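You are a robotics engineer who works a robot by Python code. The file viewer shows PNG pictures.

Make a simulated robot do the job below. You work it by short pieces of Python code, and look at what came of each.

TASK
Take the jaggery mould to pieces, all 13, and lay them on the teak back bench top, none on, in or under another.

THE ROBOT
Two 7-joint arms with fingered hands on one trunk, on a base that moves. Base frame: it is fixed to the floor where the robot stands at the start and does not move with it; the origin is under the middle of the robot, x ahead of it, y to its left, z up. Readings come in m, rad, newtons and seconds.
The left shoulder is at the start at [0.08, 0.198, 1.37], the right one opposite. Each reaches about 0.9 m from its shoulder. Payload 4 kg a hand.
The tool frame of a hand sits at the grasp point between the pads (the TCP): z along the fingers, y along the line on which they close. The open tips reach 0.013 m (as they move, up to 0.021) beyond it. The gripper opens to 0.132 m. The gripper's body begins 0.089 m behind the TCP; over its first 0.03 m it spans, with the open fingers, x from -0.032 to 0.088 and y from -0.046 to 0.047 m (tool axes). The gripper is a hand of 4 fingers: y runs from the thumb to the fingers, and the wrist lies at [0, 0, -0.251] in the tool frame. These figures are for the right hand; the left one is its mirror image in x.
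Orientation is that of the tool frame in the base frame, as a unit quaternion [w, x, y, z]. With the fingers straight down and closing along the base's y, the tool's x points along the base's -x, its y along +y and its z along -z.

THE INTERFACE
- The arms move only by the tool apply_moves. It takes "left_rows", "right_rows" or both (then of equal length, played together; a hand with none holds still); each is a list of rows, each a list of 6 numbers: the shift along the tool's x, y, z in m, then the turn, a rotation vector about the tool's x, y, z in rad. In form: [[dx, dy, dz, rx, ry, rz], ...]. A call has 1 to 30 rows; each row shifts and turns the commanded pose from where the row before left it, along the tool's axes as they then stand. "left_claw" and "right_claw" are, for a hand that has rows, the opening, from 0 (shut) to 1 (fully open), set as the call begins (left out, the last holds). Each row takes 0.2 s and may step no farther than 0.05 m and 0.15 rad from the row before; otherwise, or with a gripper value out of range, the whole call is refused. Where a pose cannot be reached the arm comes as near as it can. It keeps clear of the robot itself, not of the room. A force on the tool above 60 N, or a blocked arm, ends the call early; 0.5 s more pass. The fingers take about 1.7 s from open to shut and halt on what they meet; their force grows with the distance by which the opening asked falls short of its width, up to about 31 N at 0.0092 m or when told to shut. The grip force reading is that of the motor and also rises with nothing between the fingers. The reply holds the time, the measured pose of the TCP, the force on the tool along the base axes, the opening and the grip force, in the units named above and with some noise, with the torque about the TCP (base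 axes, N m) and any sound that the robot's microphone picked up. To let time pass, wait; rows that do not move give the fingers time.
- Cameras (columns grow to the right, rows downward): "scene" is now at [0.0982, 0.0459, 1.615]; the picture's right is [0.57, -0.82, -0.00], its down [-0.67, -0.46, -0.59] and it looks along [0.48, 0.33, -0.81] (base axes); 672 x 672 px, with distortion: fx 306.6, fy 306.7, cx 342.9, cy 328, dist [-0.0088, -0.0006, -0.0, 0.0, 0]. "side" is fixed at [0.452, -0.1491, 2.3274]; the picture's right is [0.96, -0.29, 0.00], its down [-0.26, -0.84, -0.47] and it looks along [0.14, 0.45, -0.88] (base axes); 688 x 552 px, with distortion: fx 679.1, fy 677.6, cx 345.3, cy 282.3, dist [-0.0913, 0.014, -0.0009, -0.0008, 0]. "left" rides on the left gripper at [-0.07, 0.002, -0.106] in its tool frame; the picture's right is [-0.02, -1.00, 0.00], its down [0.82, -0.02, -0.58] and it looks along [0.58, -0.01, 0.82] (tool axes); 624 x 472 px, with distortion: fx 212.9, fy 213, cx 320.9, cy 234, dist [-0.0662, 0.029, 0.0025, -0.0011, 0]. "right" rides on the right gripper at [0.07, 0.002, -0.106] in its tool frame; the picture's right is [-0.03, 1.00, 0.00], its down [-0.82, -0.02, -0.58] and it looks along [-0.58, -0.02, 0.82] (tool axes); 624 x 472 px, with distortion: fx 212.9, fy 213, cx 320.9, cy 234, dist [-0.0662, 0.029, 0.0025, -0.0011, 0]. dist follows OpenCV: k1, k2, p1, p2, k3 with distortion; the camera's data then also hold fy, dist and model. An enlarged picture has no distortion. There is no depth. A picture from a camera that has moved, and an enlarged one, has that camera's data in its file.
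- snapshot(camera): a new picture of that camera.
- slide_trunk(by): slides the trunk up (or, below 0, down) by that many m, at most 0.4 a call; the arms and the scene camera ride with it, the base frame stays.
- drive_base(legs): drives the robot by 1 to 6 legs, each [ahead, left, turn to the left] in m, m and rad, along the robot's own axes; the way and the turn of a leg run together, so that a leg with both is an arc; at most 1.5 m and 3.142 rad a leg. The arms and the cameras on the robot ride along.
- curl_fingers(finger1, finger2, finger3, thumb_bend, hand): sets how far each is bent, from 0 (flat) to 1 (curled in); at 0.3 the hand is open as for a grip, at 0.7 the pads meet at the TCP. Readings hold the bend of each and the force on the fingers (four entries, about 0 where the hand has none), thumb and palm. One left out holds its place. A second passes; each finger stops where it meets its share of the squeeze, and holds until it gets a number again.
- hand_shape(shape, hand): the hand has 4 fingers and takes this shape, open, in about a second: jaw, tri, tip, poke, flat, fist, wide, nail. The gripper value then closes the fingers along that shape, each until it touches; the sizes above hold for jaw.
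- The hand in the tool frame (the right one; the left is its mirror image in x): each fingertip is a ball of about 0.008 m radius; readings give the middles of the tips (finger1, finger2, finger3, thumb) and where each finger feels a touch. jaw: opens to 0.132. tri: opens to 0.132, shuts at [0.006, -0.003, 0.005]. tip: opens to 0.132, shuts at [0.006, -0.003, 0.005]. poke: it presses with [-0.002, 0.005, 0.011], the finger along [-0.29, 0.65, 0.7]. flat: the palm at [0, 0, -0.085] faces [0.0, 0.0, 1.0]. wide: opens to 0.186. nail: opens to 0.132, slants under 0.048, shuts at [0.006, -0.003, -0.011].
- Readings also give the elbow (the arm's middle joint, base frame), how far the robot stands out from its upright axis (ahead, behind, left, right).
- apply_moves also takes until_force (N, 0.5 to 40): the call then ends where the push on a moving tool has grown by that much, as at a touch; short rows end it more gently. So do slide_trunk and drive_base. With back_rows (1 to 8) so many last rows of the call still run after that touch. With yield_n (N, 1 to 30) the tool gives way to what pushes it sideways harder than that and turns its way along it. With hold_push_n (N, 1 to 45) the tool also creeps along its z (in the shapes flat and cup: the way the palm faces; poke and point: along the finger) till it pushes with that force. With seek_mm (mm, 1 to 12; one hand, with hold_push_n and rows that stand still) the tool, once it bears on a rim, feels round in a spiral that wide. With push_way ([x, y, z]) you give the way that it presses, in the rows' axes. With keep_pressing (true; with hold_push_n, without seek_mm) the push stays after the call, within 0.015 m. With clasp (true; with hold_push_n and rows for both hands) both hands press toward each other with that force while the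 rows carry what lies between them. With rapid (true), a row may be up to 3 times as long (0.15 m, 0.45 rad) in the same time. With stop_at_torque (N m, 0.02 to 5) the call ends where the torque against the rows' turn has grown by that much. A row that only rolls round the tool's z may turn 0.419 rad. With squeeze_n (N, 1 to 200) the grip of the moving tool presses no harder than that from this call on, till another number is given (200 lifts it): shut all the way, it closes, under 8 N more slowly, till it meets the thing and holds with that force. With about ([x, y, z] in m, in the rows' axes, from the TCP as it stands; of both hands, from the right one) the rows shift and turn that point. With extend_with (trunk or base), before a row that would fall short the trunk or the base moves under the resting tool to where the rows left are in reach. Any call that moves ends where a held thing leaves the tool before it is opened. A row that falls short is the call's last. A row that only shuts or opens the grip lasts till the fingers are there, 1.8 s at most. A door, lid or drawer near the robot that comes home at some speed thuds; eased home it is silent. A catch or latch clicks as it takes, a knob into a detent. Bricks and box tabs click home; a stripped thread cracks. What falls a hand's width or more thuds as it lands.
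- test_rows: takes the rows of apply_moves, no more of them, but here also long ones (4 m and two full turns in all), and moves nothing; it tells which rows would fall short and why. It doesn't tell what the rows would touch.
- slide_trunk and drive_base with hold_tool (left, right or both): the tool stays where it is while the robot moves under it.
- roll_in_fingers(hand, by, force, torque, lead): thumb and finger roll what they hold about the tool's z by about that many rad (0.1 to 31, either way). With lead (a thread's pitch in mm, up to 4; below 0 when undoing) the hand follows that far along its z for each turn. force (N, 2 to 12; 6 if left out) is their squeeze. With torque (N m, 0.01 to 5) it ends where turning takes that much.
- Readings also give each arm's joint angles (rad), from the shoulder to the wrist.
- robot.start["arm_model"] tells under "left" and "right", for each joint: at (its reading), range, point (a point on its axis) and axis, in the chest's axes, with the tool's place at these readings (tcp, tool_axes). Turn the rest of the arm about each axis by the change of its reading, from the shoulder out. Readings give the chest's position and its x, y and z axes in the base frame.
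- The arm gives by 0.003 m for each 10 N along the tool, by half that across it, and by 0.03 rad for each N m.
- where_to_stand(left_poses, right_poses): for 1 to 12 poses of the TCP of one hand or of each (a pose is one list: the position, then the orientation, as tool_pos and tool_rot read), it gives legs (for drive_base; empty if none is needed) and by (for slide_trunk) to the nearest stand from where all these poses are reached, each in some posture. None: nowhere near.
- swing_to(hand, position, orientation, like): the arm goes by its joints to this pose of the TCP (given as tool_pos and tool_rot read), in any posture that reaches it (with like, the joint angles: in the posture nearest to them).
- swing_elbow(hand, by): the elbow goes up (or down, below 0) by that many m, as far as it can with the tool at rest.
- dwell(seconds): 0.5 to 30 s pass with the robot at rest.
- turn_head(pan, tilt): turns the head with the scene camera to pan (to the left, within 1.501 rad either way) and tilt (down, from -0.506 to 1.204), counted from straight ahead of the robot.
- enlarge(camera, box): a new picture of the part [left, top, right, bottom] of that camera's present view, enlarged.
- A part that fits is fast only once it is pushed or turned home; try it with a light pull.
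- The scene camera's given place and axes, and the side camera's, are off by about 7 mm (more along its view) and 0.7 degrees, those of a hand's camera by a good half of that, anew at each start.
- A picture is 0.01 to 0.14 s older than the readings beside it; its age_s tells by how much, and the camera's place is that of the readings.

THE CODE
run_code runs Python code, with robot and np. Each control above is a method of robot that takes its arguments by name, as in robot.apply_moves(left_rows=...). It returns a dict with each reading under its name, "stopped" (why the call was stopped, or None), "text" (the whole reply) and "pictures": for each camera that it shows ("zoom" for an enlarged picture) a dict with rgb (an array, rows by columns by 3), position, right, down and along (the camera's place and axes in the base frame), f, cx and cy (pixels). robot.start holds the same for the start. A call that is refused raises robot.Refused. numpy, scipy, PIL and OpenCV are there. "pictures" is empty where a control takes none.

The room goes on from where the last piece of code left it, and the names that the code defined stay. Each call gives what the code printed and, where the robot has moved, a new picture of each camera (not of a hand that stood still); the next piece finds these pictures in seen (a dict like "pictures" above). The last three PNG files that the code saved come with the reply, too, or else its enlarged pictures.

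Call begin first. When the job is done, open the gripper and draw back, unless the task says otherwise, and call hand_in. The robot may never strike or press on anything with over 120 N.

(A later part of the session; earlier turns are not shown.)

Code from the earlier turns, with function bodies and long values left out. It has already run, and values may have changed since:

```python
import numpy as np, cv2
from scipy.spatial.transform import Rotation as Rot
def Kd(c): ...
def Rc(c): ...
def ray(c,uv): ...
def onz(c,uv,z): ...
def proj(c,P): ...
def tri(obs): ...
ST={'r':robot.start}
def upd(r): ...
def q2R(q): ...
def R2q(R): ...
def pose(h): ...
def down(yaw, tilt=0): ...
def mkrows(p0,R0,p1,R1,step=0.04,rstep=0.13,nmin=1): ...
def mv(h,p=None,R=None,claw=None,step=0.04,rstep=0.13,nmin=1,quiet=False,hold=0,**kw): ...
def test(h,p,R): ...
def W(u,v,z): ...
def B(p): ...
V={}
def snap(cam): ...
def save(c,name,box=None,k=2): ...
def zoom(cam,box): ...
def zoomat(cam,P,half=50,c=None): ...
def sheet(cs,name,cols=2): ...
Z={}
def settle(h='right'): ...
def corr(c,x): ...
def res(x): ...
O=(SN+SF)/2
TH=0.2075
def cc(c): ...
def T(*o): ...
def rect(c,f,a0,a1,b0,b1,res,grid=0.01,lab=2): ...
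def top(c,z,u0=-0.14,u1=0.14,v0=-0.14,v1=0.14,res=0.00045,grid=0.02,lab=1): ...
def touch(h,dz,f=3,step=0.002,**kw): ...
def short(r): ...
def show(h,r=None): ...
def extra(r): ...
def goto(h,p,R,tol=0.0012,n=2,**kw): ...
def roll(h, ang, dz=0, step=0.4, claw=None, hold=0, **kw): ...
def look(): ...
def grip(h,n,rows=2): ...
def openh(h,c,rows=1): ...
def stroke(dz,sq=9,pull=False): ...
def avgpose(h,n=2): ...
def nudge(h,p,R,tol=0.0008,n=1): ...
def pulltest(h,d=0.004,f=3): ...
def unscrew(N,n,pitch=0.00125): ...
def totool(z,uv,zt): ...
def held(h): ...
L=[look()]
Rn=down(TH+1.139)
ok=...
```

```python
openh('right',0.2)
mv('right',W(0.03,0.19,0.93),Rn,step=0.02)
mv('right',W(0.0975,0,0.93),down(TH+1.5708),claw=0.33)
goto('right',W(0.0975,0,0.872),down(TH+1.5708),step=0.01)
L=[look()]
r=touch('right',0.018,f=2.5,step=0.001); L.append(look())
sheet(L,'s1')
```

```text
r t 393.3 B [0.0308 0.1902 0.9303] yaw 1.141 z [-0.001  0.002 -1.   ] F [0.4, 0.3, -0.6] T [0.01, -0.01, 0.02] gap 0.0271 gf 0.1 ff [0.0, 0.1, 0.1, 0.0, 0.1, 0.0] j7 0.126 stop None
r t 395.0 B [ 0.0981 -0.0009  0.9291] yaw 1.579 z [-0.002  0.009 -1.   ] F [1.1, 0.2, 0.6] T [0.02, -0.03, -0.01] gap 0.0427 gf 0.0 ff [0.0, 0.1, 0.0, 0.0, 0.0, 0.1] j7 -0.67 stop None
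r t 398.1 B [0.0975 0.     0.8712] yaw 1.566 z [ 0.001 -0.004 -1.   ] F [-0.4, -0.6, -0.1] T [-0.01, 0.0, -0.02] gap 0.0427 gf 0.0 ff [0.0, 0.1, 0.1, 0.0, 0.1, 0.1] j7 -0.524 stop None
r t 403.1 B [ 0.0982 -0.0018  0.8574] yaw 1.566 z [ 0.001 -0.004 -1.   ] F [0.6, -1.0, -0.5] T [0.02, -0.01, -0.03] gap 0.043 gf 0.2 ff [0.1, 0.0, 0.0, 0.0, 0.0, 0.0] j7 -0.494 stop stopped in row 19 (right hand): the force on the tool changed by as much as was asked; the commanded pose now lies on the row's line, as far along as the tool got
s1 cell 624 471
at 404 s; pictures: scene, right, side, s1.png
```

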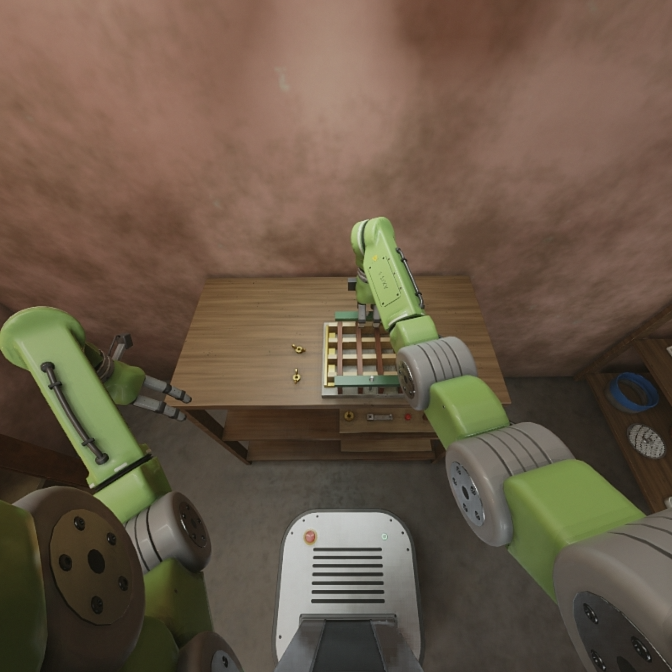

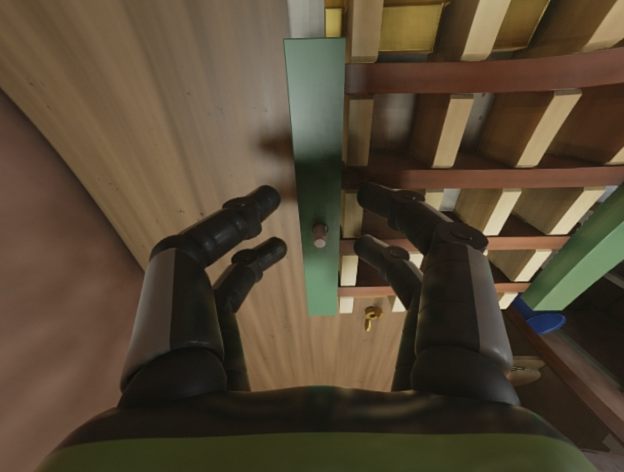

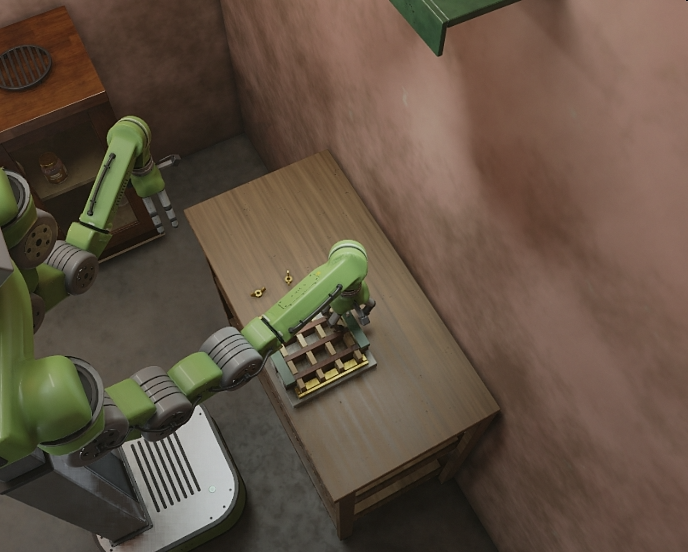

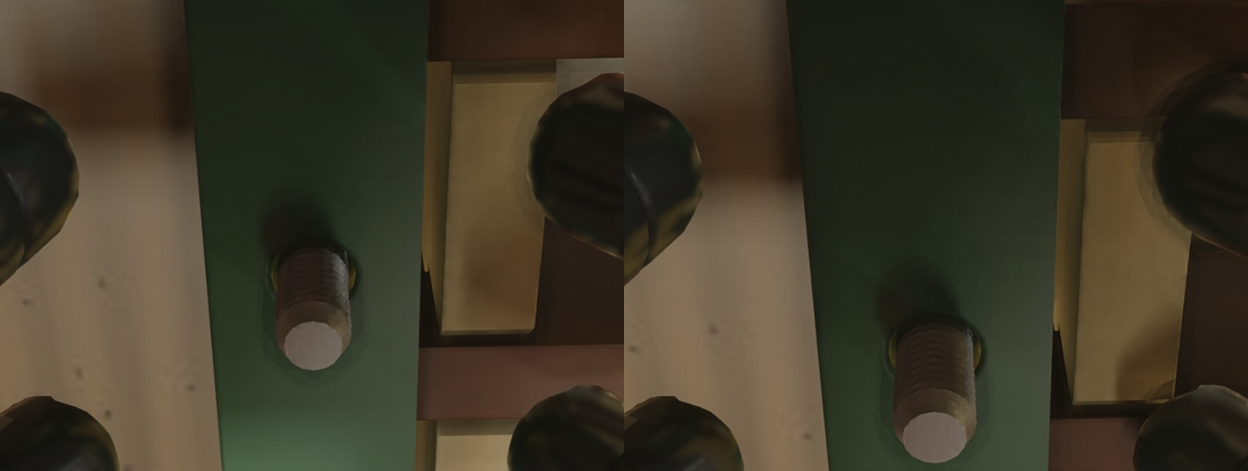

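```python
def up(h,d,step=0.002,f=None,**kw):
    n=int(np.ceil(abs(d)/step)); R=pose(h)[1]; v=R.inv().apply([0,0,d/n])
    a={h+'_rows':[[float(v[0]),float(v[1]),float(v[2]),0,0,0]]*n}
    if f: a['until_force']=f
    r=upd(robot.apply_moves(**a,**kw)); show(h); return r
up('right',0.0007)
grip('right',14); show('right'); print(ST['r']['right_fingertips'])
r=up('right',0.04,f=6)
settle(); show('right')
```

```text
r t 403.9 B [ 0.0982 -0.0017  0.8575] yaw 1.566 z [ 0.001 -0.004 -1.   ] F [-0.3, 0.4, -0.6] T [0.02, 0.02, -0.02] gap 0.043 gf 0.1 ff [0.0, 0.0, 0.0, 0.0, 0.0, 0.1] j7 -0.494 stop None
r t 405.6 B [ 0.0982 -0.0019  0.8577] yaw 1.566 z [ 0.002 -0.006 -1.   ] F [3.8, 1.0, 0.8] T [-0.06, -0.06, 0.03] gap 0.0175 gf 13.9 ff [12.7, 11.9, 11.8, 0.0, 15.3, 0.0] j7 -0.496 stop None
[[0.0176, 0.0189, 0.0051], [-0.018, 0.0182, 0.0044], [-0.0177, -0.0163, 0.0048], [0.018, -0.0165, 0.0048]]
r t 409.9 B [ 0.097 -0.001  0.898] yaw 1.566 z [ 0.002 -0.006 -1.   ] F [0.0, -0.1, 0.4] T [-0.05, -0.02, 0.0] gap 0.0176 gf 14.2 ff [13.5, 12.7, 11.7, 0.1, 14.5, 0.1] j7 -0.586 stop None
r t 410.4 B [ 0.0968 -0.0011  0.8976] yaw 1.566 z [-0.001 -0.006 -1.   ] F [-0.2, -0.3, -0.1] T [0.03, 0.04, 0.03] gap 0.0176 gf 14.3 ff [13.5, 12.7, 11.7, 0.0, 14.6, 0.0] j7 -0.586 stop None
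at 410 s; pictures: scene, right, side
```

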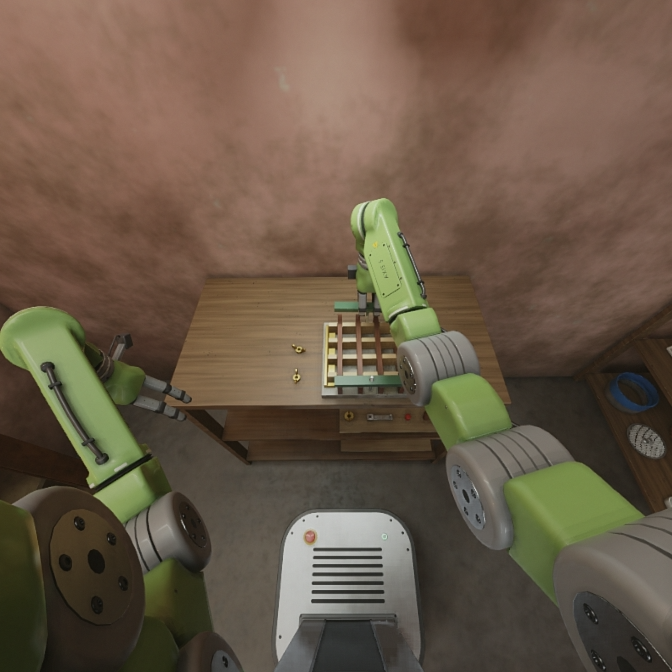

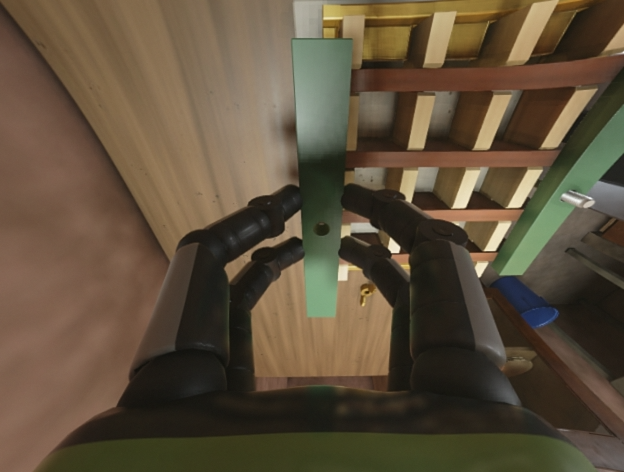

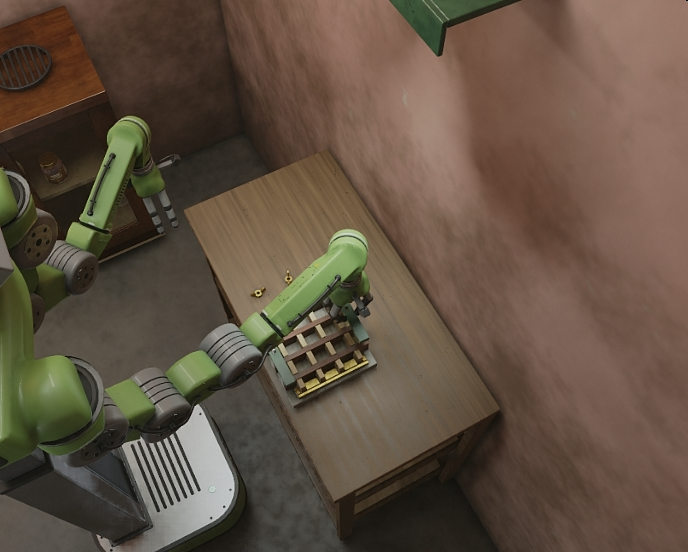

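```python
Rb=down(TH+1.5708)
def carry(h,pts,R,step=0.012,rstep=0.06):
    for tgt in pts:
        r=mv(h,W(*tgt),R,step=step,rstep=rstep)
        if not held(h) or short(r) or r['stopped']: print('CARRY HALT'); return False
    return True
ok=carry('right',[(0.095,0,0.907),(0.06,-0.24,0.907),(-0.02,-0.24,0.88)],Rb)
settle(); V['r1']=snap('right')
if ok: ok=carry('right',[(-0.085,-0.24,0.84)],Rb)
settle(); V['r2']=snap('right')
sheet([top(cc(V[k]),0.780,-0.16,0.2,-0.42,-0.08,0.00055) for k in ['r1','r2']],'s1')
```

```text
r t 411.1 B [ 0.0965 -0.0009  0.9074] yaw 1.576 z [ 0.     0.003 -1.   ] F [0.5, -0.1, -1.3] T [0.02, -0.01, 0.0] gap 0.0175 gf 13.9 ff [13.4, 12.8, 11.8, 0.0, 14.5, 0.1] j7 -0.621 stop None
r t 415.8 B [ 0.0583 -0.2376  0.9054] yaw 1.576 z [-0.001  0.002 -1.   ] F [0.0, 0.2, -0.2] T [-0.03, 0.03, 0.02] gap 0.0175 gf 14.1 ff [13.5, 12.6, 11.9, 0.0, 14.4, 0.0] j7 -1.134 stop None
r t 417.8 B [-0.0206 -0.2425  0.8813] yaw 1.566 z [ 0.005  0.004 -1.   ] F [0.4, -1.2, -0.4] T [0.02, 0.03, 0.04] gap 0.0175 gf 14.3 ff [13.5, 12.8, 12.2, 0.0, 14.0, 0.0] j7 -1.239 stop None
r t 420.3 B [-0.0842 -0.2397  0.8379] yaw 1.569 z [-0.002 -0.001 -1.   ] F [0.2, 0.2, -0.5] T [0.0, -0.01, -0.02] gap 0.0175 gf 14.1 ff [13.0, 13.3, 12.4, 0.0, 13.9, 0.1] j7 -1.218 stop None
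s1 cell 619 655
at 421 s; pictures: scene, right, side, s1.png
```

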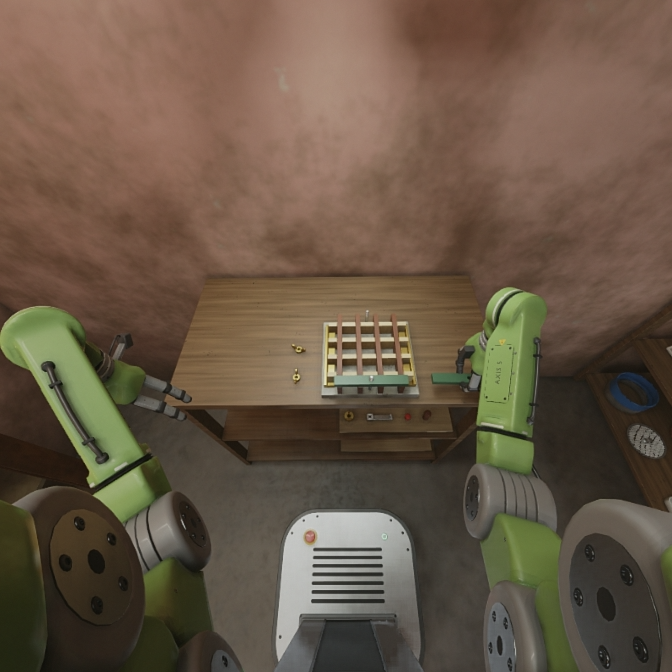

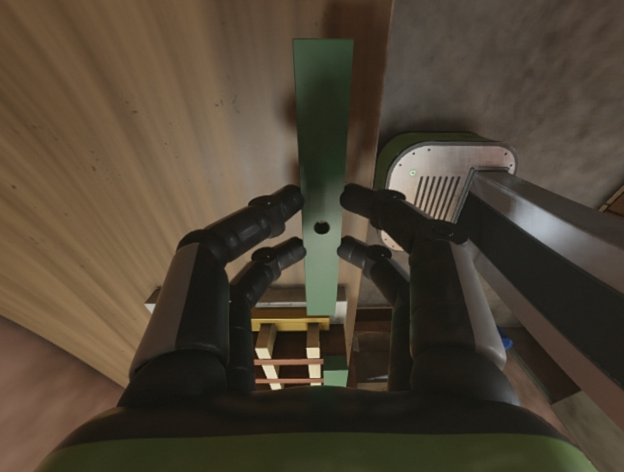

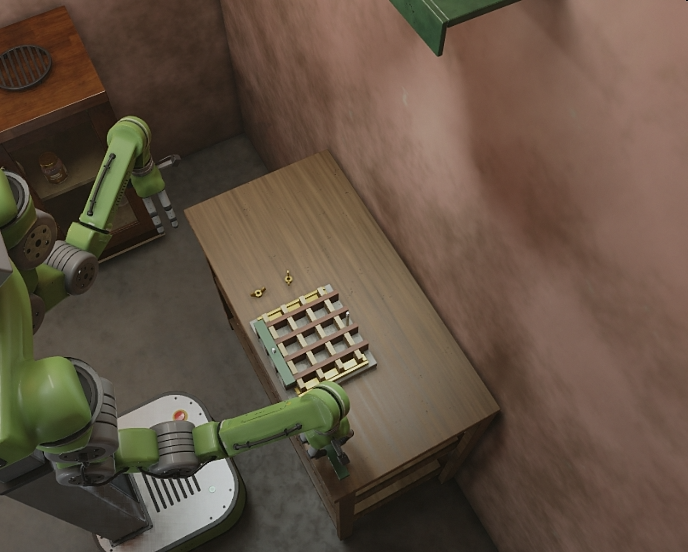

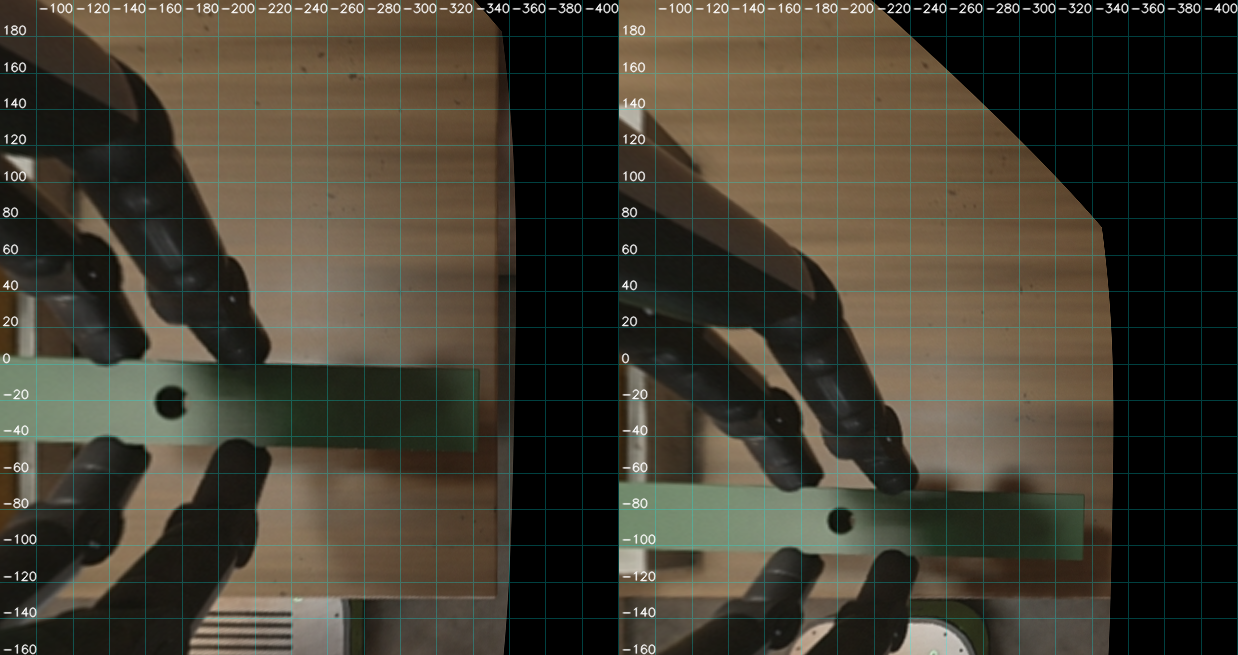

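```python
goto('right',W(-0.09,-0.238,0.805),Rb,step=0.008)
r=touch('right',0.016,f=3,step=0.001)
if r['stopped'] and pose('right')[0][2]<0.799:
    up('right',0.0005)
    openh('right',0.33); show('right')
    up('right',0.04,step=0.008)
    mv('right',W(0.0,-0.27,0.98),Rb,step=0.03)
    print(test('left',W(-0.05,0.35,0.98),down(TH)))
```

```text
r t 424.3 B [-0.0905 -0.2387  0.8045] yaw 1.576 z [ 0.007 -0.002 -1.   ] F [0.1, -0.8, -0.7] T [0.0, -0.04, 0.02] gap 0.0175 gf 14.4 ff [13.1, 13.3, 12.5, 0.0, 13.8, 0.0] j7 -1.129 stop None
r t 427.2 B [-0.0904 -0.2368  0.796 ] yaw 1.579 z [ 0.007 -0.002 -1.   ] F [0.0, 0.2, 0.1] T [-0.08, -0.02, 0.02] gap 0.0175 gf 14.3 ff [13.2, 13.7, 12.9, 0.0, 14.2, 0.0] j7 -1.108 stop stopped in row 12 (right hand): the force on the tool changed by as much as was asked; the commanded pose now lies on the row's line, as far along as the tool got
r t 427.5 B [-0.0908 -0.2373  0.7959] yaw 1.579 z [ 0.007 -0.002 -1.   ] F [0.7, 1.1, 1.2] T [-0.1, 0.0, -0.02] gap 0.0175 gf 14.1 ff [13.7, 13.5, 13.0, 0.1, 14.1, 0.0] j7 -1.107 stop None
r t 428.9 B [-0.0906 -0.2375  0.7957] yaw 1.579 z [ 0.008 -0.004 -1.   ] F [0.3, 0.7, 0.1] T [-0.03, -0.02, 0.0] gap 0.0432 gf 0.1 ff [0.0, 0.0, 0.0, 0.1, 0.1, 0.0] j7 -1.108 stop None
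r t 430.4 B [-0.0898 -0.2378  0.8347] yaw 1.576 z [ 0.005 -0.003 -1.   ] F [0.0, -0.6, 1.1] T [0.03, 0.0, 0.02] gap 0.0436 gf 0.1 ff [0.1, 0.1, 0.0, 0.0, 0.1, 0.0] j7 -1.213 stop None
r t 432.1 B [-0.0004 -0.2686  0.9813] yaw 1.569 z [-0.003  0.003 -1.   ] F [0.2, -0.6, 0.5] T [0.02, -0.02, 0.01] gap 0.0436 gf 0.0 ff [0.1, 0.1, 0.0, 0.1, 0.1, 0.1] j7 -1.382 stop None
every row is in reach
left fingertips at the last pose, as now bent (base frame): [[0.453, 0.895, 0.977], [0.418, 0.888, 0.977], [0.448, 0.743, 0.977], [0.483, 0.751, 0.977]]
at 432 s; pictures: scene, right, side
```

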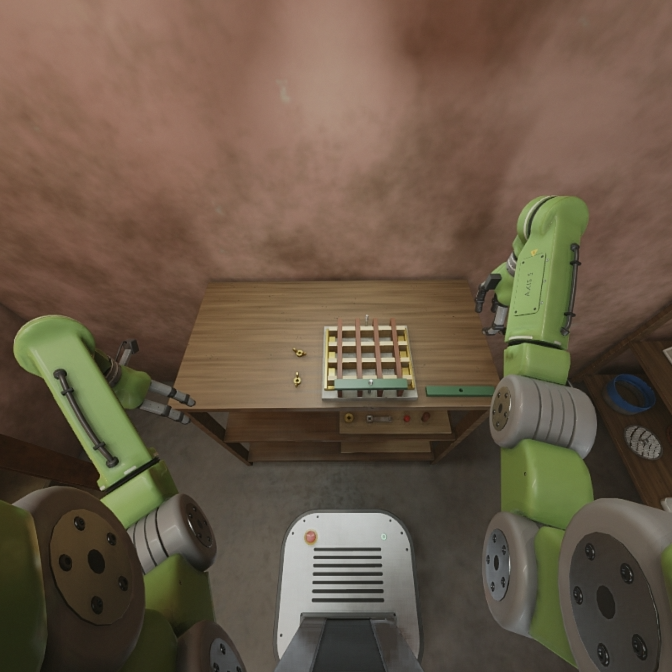

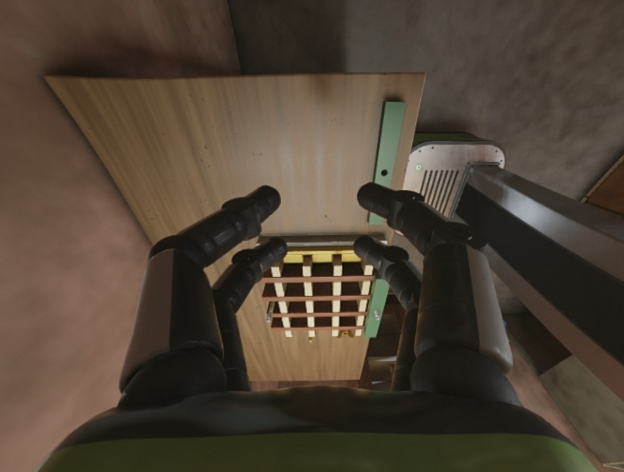

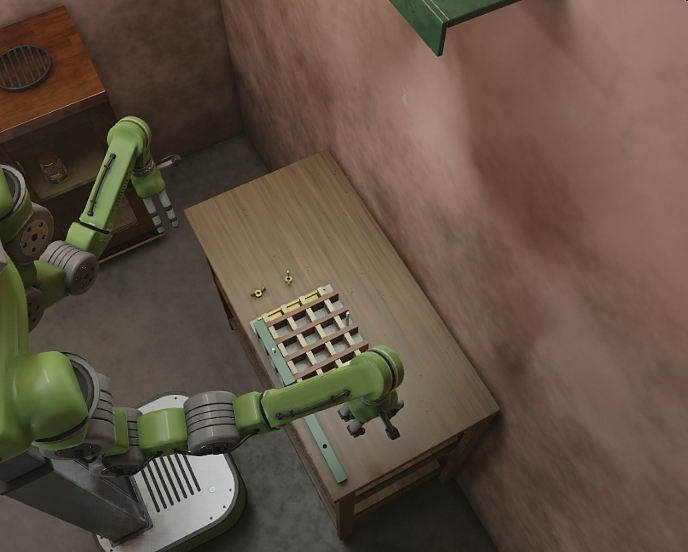

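```python
RL=down(TH-1.5708)
mv('left',W(-0.05,0.35,0.97),down(TH),claw=0.33)
print(test('left',W(-0.05,0.25,0.95),RL))
mv('left',W(-0.05,0.25,0.95),RL); print(ST['r']['left_joint angles'])
print(test('left',W(-0.0965,0,0.93),RL))
r=goto('left',W(-0.0965,0.0003,0.92),RL); print(ST['r']['left_joint angles'])
print(test('left',W(-0.0965,0,0.857),RL))
```

```text
l t 434.3 B [-0.0483  0.3504  0.9712] yaw 0.001 z [ 0.  0. -1.] F [-0.2, 0.4, 0.3] T [-0.02, -0.02, 0.03] gap 0.0431 gf 0.0 ff [0.0, 0.0, 0.1, 0.0, 0.0, 0.1] j7 2.503 stop None
every row is in reach
left fingertips at the last pose, as now bent (base frame): [[0.501, 0.709, 0.946], [0.494, 0.744, 0.946], [0.437, 0.732, 0.946], [0.444, 0.697, 0.946]]
l t 437.3 B [-0.0511  0.2487  0.9516] yaw -1.570 z [ 0.002  0.001 -1.   ] F [0.2, -0.2, 0.5] T [-0.02, 0.02, -0.01] gap 0.0435 gf 0.1 ff [0.0, 0.0, 0.1, 0.0, 0.0, 0.0] j7 1.281 stop None
[-0.017, -0.286, 1.319, 1.021, 1.253, -2.817, 1.281]
every row is in reach
left fingertips at the last pose, as now bent (base frame): [[0.508, 0.456, 0.925], [0.501, 0.492, 0.925], [0.444, 0.48, 0.925], [0.45, 0.444, 0.925]]
l t 442.5 B [-0.0972  0.0005  0.9214] yaw -1.576 z [ 0.002 -0.006 -1.   ] F [-0.1, 0.5, -0.9] T [-0.01, -0.01, 0.01] gap 0.0435 gf 0.1 ff [0.1, 0.0, 0.1, 0.0, 0.0, 0.0] j7 1.599 stop None
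[-0.616, -0.143, 1.257, 0.819, 0.983, -2.491, 1.599]
every row is in reach
left fingertips at the last pose, as now bent (base frame): [[0.509, 0.456, 0.854], [0.501, 0.491, 0.854], [0.444, 0.479, 0.854], [0.451, 0.444, 0.854]]
at 443 s; pictures: scene, left, side
```

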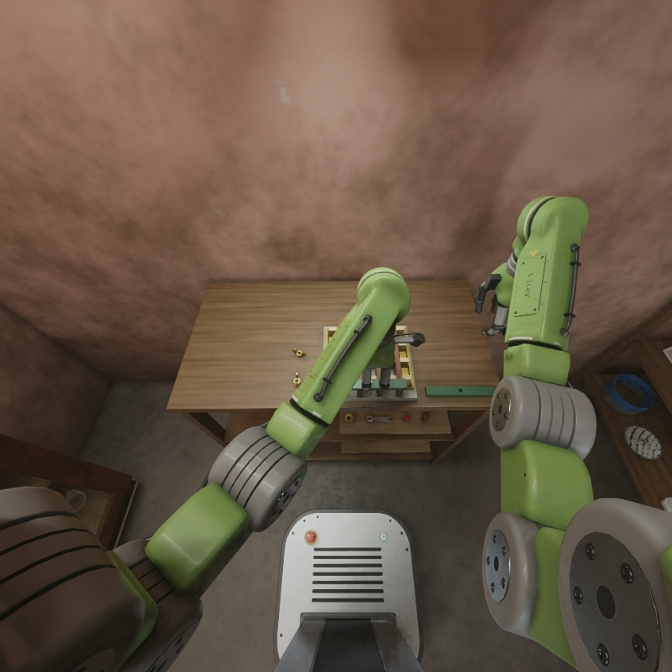

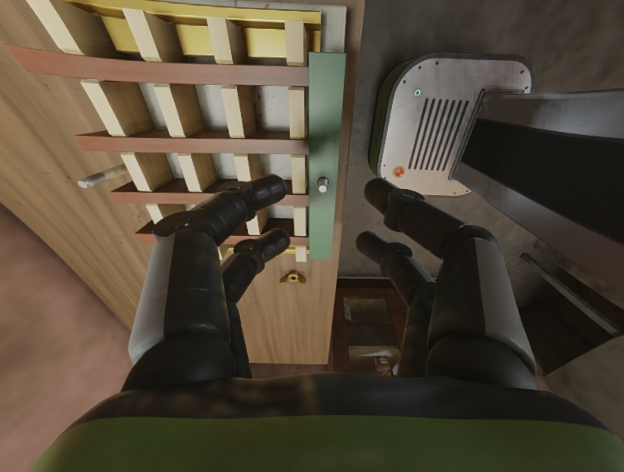

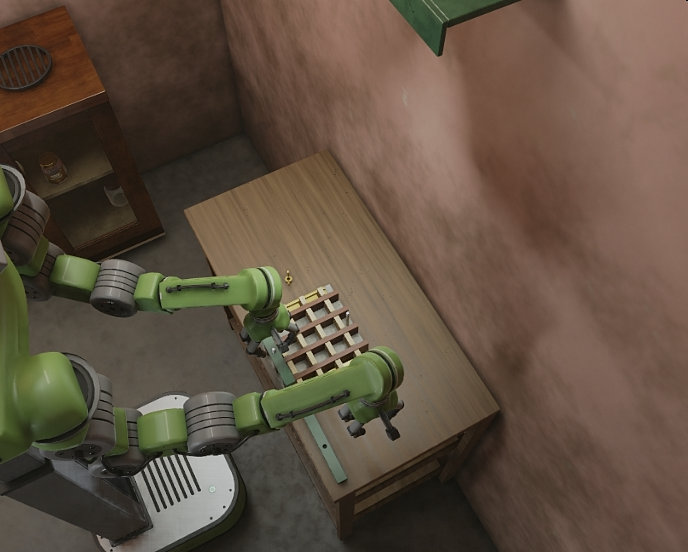

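```python
BOXL=[250,150,400,263]
def lookl():
    settle(); z=zoom('left',BOXL); z['tool']=pose('left'); return z
goto('left',W(-0.0965,0.0003,0.87),RL,step=0.01)
L=[lookl()]
r=touch('left',0.016,f=2.5,step=0.001); L.append(lookl())
sheet(L,'s1')
z=L[-1]; print(proj(z,pose('left')[0]+pose('left')[1].apply(ST['r']['left_fingertips'])), proj(z,[W(-0.0965,0.0003,0.875),W(-0.0965,0.0003,0.8585)]))
```

```text
l t 446.2 B [-0.0972  0.0006  0.869 ] yaw -1.576 z [ 0.004 -0.002 -1.   ] F [0.1, 0.2, 0.6] T [-0.04, -0.03, 0.02] gap 0.0435 gf 0.1 ff [0.1, 0.1, 0.1, 0.1, 0.1, 0.0] j7 1.484 stop None
l t 450.9 B [-0.096   0.0002  0.8568] yaw -1.576 z [ 0.004 -0.002 -1.   ] F [-0.6, 0.9, 0.6] T [0.02, -0.02, -0.01] gap 0.0434 gf 0.1 ff [0.0, 0.0, 0.0, 0.0, 0.0, 0.0] j7 1.452 stop stopped in row 17 (left hand): the force on the tool changed by as much as was asked; the commanded pose now lies on the row's line, as far along as the tool got
s1 cell 624 471
[[ 94.1141 191.0797]
 [113.2005 397.9288]
 [474.2729 399.9541]
 [512.5092 200.9015]] [[306.6275 400.383 ]
 [305.6628 329.6763]]
at 451 s; pictures: scene, left, side, s1.png
```

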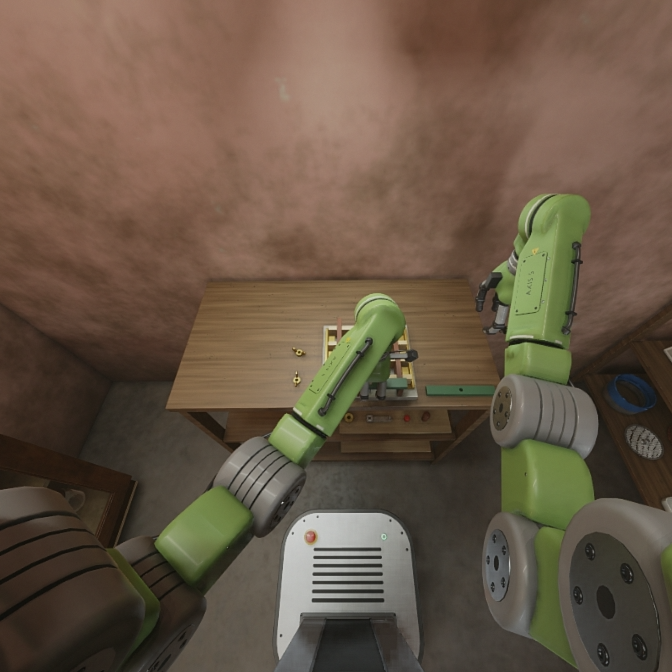

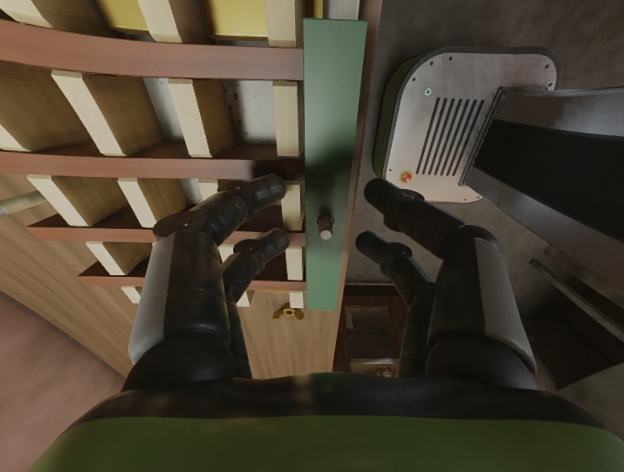

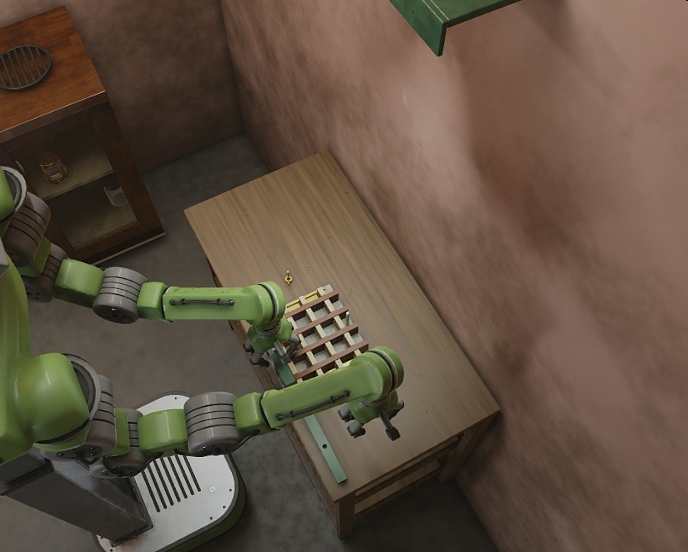

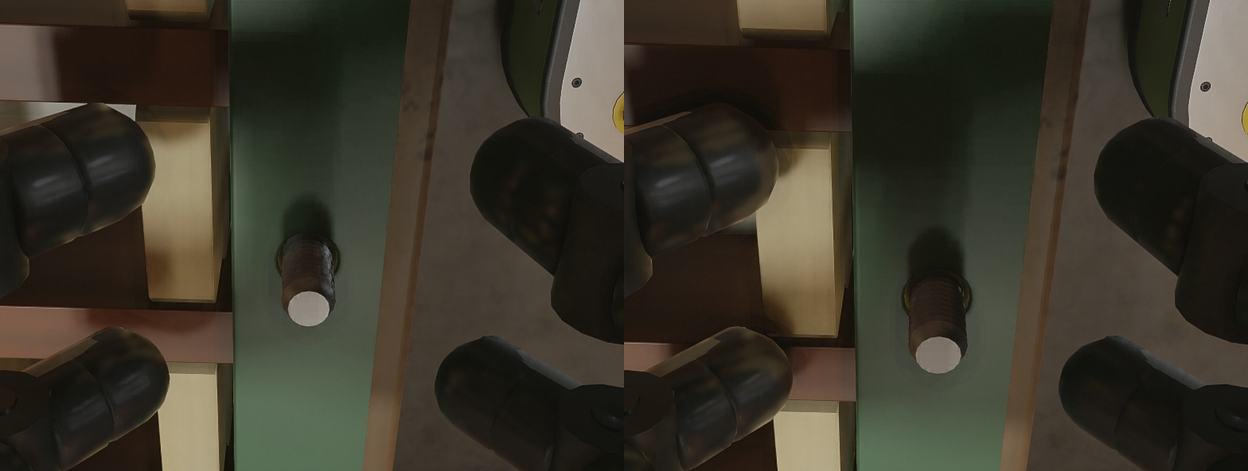

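```python
up('left',0.0008)
grip('left',14); show('left')
r=up('left',0.042,f=6)
ok=held('left') and not r['stopped']
if ok: ok=carry('left',[(-0.096,0,0.907),(-0.09,0.22,0.907),(-0.09,0.36,0.87)],RL)
settle(); V['l1']=snap('left')
if ok:
    print(test('left',W(-0.09,0.36,0.79),RL).split('\n')[0])
    r=goto('left',W(-0.09,0.36,0.806),RL,step=0.008)
    if not short(r):
        r=touch('left',0.016,f=3,step=0.001)
```

```text
l t 451.7 B [-0.096   0.0002  0.8569] yaw -1.576 z [ 0.004 -0.002 -1.   ] F [0.9, -0.7, -0.6] T [0.01, -0.02, -0.02] gap 0.0434 gf 0.2 ff [0.0, 0.0, 0.0, 0.1, 0.0, 0.1] j7 1.452 stop None
l t 453.3 B [-0.096   0.0002  0.8566] yaw -1.576 z [ 0.004 -0.002 -1.   ] F [0.3, -0.3, -0.3] T [-0.01, 0.01, -0.01] gap 0.0208 gf 14.3 ff [12.0, 12.1, 11.9, 0.0, 12.1, 0.0] j7 1.452 stop None
l t 457.9 B [-0.0959  0.0004  0.8981] yaw -1.576 z [ 0.004 -0.002 -1.   ] F [-0.1, -0.8, -0.2] T [0.05, 0.02, -0.02] gap 0.0208 gf 13.9 ff [12.2, 12.3, 12.1, 0.0, 12.4, 0.0] j7 1.543 stop None
l t 458.5 B [-0.097   0.0006  0.9073] yaw -1.576 z [-0.006  0.001 -1.   ] F [0.3, -0.4, -0.1] T [0.0, -0.01, 0.0] gap 0.0208 gf 14.0 ff [12.1, 12.2, 12.1, 0.0, 12.3, 0.0] j7 1.587 stop None
l t 462.9 B [-0.0901  0.221   0.9081] yaw -1.570 z [-0.001  0.004 -1.   ] F [0.0, 0.1, 0.6] T [0.02, -0.02, -0.01] gap 0.0206 gf 13.9 ff [11.7, 12.1, 12.3, 0.0, 11.7, 0.1] j7 1.155 stop None
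l t 466.2 B [-0.0897  0.3599  0.8682] yaw -1.570 z [ 0.001 -0.004 -1.   ] F [0.1, 0.5, -0.3] T [0.01, 0.01, 0.02] gap 0.0206 gf 14.1 ff [11.7, 12.1, 12.2, 0.0, 11.6, 0.0] j7 0.695 stop None
every row is in reach
l t 470.6 B [-0.0902  0.3589  0.8059] yaw -1.570 z [-0.001  0.004 -1.   ] F [1.0, 0.0, -0.8] T [0.02, -0.01, -0.01] gap 0.0206 gf 14.3 ff [12.2, 12.9, 13.2, 0.0, 11.9, 0.0] j7 0.548 stop None
l t 474.6 B [-0.0901  0.3598  0.7937] yaw -1.570 z [-0.003  0.003 -1.   ] F [-0.2, 0.0, 0.2] T [-0.05, -0.04, 0.02] gap 0.0206 gf 13.5 ff [12.7, 12.8, 13.1, 0.0, 12.2, 0.0] j7 0.52 stop stopped in row 17 (left hand): the force on the tool changed by as much as was asked; the commanded pose now lies on the row's line, as far along as the tool got
at 475 s; pictures: scene, left, side
```

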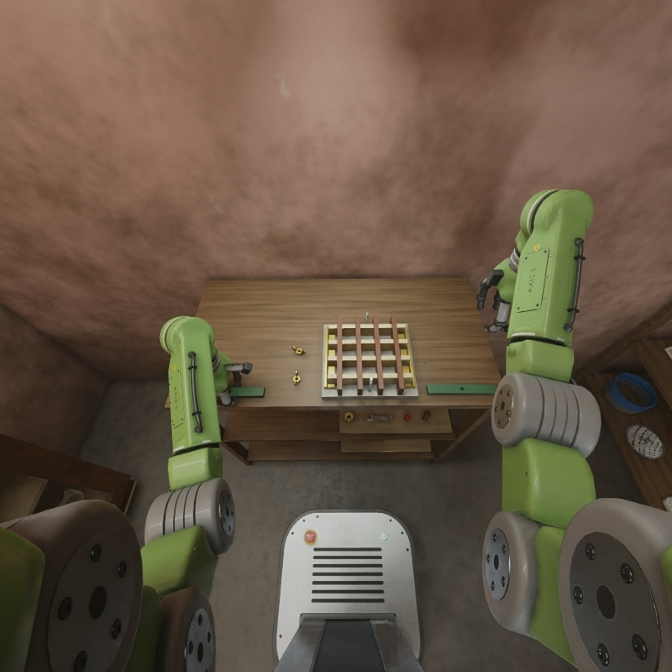

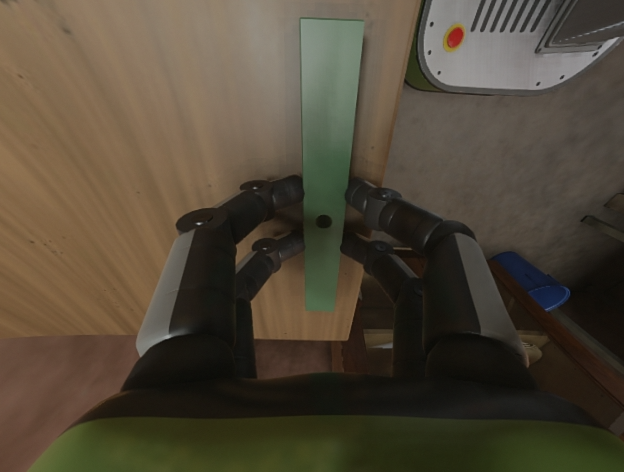

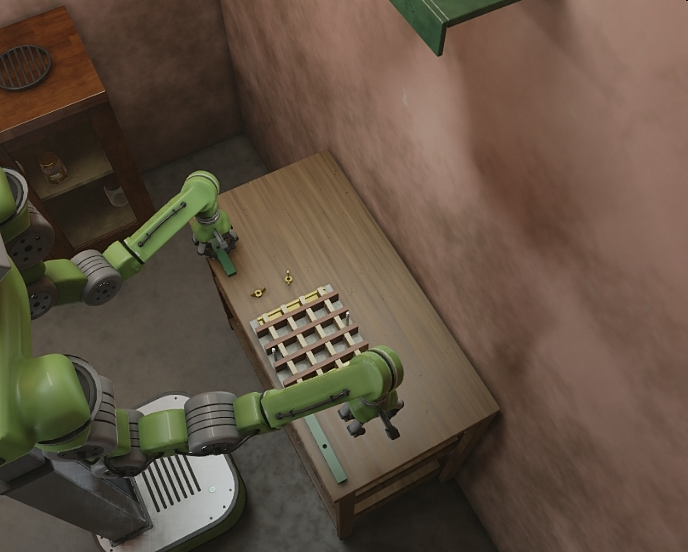

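```python
up('left',0.0006)
openh('left',0.33)
up('left',0.04,step=0.008)
mv('left',W(-0.03,0.3,0.93),RL,step=0.03,claw=0.17,hold=2)
# outline of the right hand's near fingers, rectified on the tool plane x=0.018
openh('right',0.17); settle(); c=snap('right'); p,R=pose('right')
print(ST['r']['right_finger_gap'],ST['r']['right_fingertips'])
def ft(xp):
    def f(a,b):
        P=np.stack(np.broadcast_arrays(xp,a,b),-1).reshape(-1,3)
        Pb=Rot.from_euler('z',-TH).apply(p+R.apply(P)-O).reshape(a.shape+(3,))
        return Pb[...,0],Pb[...,1],Pb[...,2]
    return f
sheet([rect(cc(c),ft(0.018),-0.08,0.08,-0.08,0.025,0.00025,0.01,1),rect(cc(c),ft(0.027),-0.08,0.08,-0.08,0.025,0.00025,0.01,1)],'s1')
```

```text
l t 474.8 B [-0.0903  0.3597  0.7938] yaw -1.570 z [-0.001  0.004 -1.   ] F [-0.2, -0.4, -0.1] T [-0.02, -0.07, 0.04] gap 0.0206 gf 13.7 ff [12.6, 12.7, 13.2, 0.0, 12.1, 0.1] j7 0.52 stop None
l t 478.0 B [-0.0903  0.3598  0.8346] yaw -1.570 z [-0.001  0.004 -1.   ] F [-0.3, -0.7, -0.3] T [0.06, -0.01, -0.01] gap 0.0442 gf 0.1 ff [0.1, 0.1, 0.1, 0.1, 0.0, 0.1] j7 0.635 stop None
l t 479.6 B [-0.0303  0.3033  0.9292] yaw -1.576 z [-0.    -0.003 -1.   ] F [-1.2, 0.6, -0.6] T [0.03, -0.01, 0.02] gap 0.0234 gf 0.1 ff [0.1, 0.0, 0.0, 0.1, 0.1, 0.0] j7 0.979 stop None
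0.022 [[0.0175, 0.0189, 0.0058], [-0.0182, 0.0186, 0.0051], [-0.0178, -0.019, 0.0043], [0.0183, -0.0195, 0.0044]]
s1 cell 640 421
at 482 s; pictures: scene, right, left, side, s1.png
```

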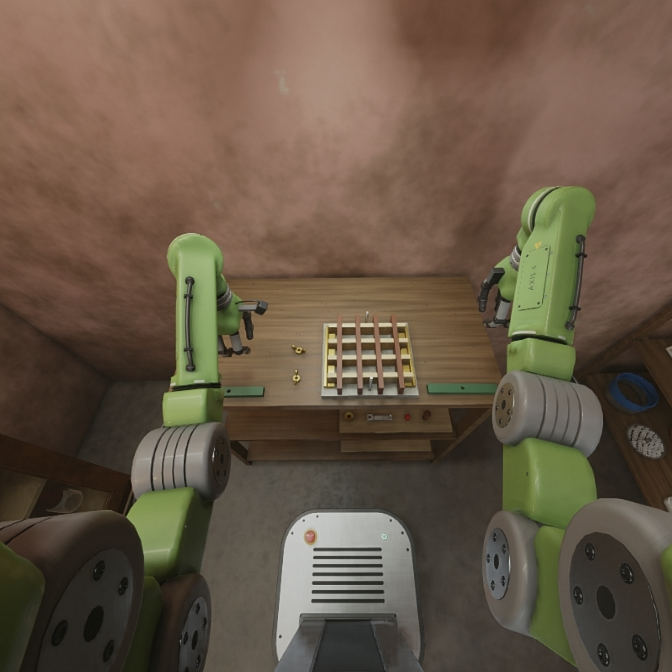

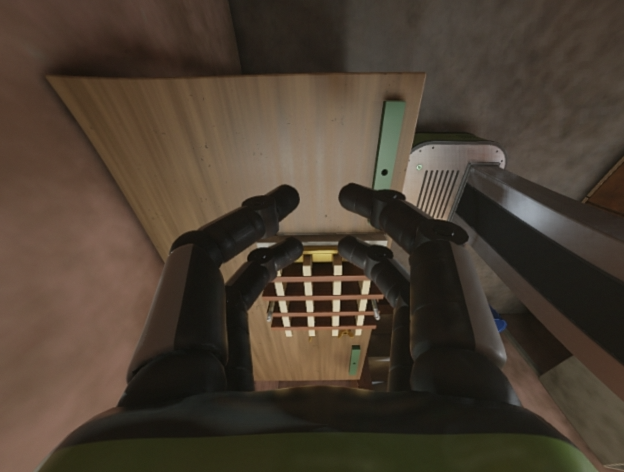

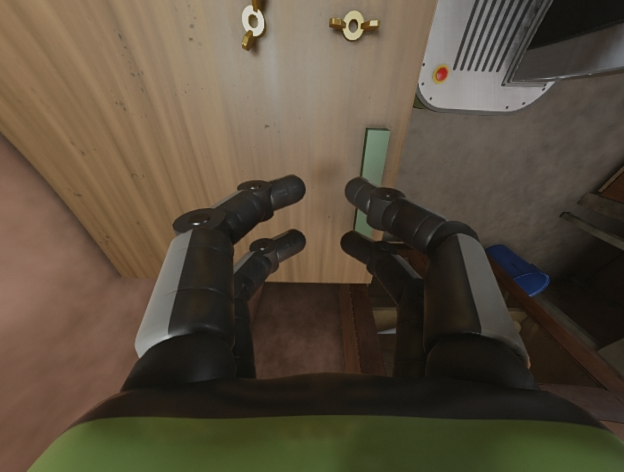

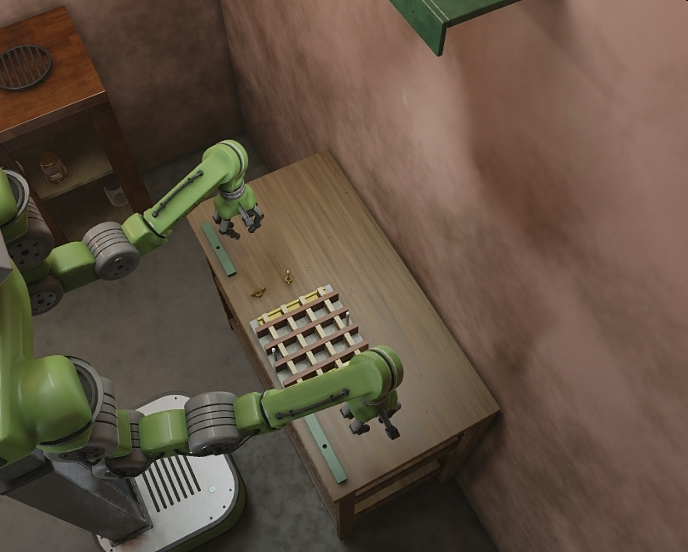

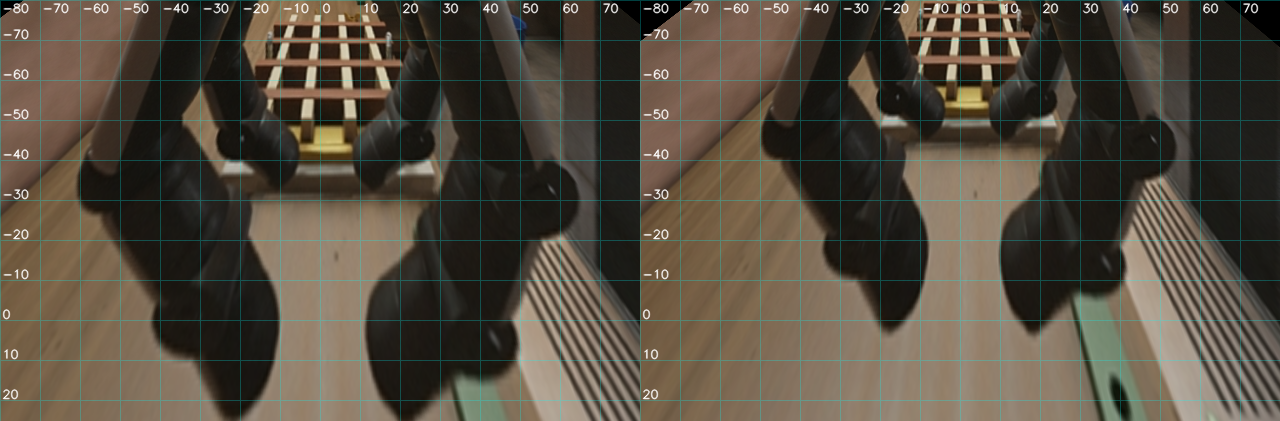

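```python
r=upd(robot.drive_base(legs=[[0.06,0,0]])); show('left'); show('right'); print(r['robot x, y, heading'])
mv('left',W(0.03,0.40,0.96),RL,step=0.03)
goto('right',W(0.04,0.0,0.96),down(TH)); settle(); V['g1']=snap('right')
goto('right',W(0.0,0.03,0.96),down(TH+1.5708)); settle(); V['g2']=snap('right')
sheet([top(cc(V[k]),0.843) for k in ['g1','g2']],'s1')
```

```text
l t 483.7 B [0.0307 0.3025 0.9288] yaw -1.576 z [-0.003 -0.003 -1.   ] F [0.3, 0.4, -0.3] T [0.03, 0.0, 0.01] gap 0.0234 gf 0.1 ff [0.0, 0.0, 0.0, 0.0, 0.0, 0.1] j7 0.977 stop None
r t 483.7 B [ 0.0625 -0.2708  0.981 ] yaw 1.570 z [-0.001  0.002 -1.   ] F [-0.8, -1.1, -0.6] T [0.05, 0.02, 0.02] gap 0.022 gf 0.0 ff [0.0, 0.0, 0.0, 0.0, 0.0, 0.1] j7 -1.417 stop None
[0.0938, 0.4493, 0.196]
l t 485.1 B [0.0284 0.4003 0.9589] yaw -1.576 z [-0.002 -0.004 -1.   ] F [0.0, 0.1, 0.3] T [-0.01, 0.01, -0.02] gap 0.0234 gf 0.1 ff [0.1, 0.1, 0.1, 0.1, 0.1, 0.0] j7 0.756 stop None
r t 490.8 B [0.0388 0.0002 0.9602] yaw -0.001 z [ 0.002 -0.004 -1.   ] F [0.2, 0.1, 0.0] T [0.04, -0.02, -0.01] gap 0.022 gf 0.0 ff [0.0, 0.1, 0.0, 0.0, 0.0, 0.0] j7 0.559 stop None
r t 496.7 B [0.0006 0.0283 0.9594] yaw 1.566 z [ 0.005 -0.006 -1.   ] F [0.2, 0.5, 0.5] T [0.02, 0.0, 0.04] gap 0.022 gf 0.0 ff [0.0, 0.0, 0.1, 0.0, 0.0, 0.0] j7 -0.674 stop None
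s1 cell 623 623
at 497 s; pictures: scene, right, left, side, s1.png
```

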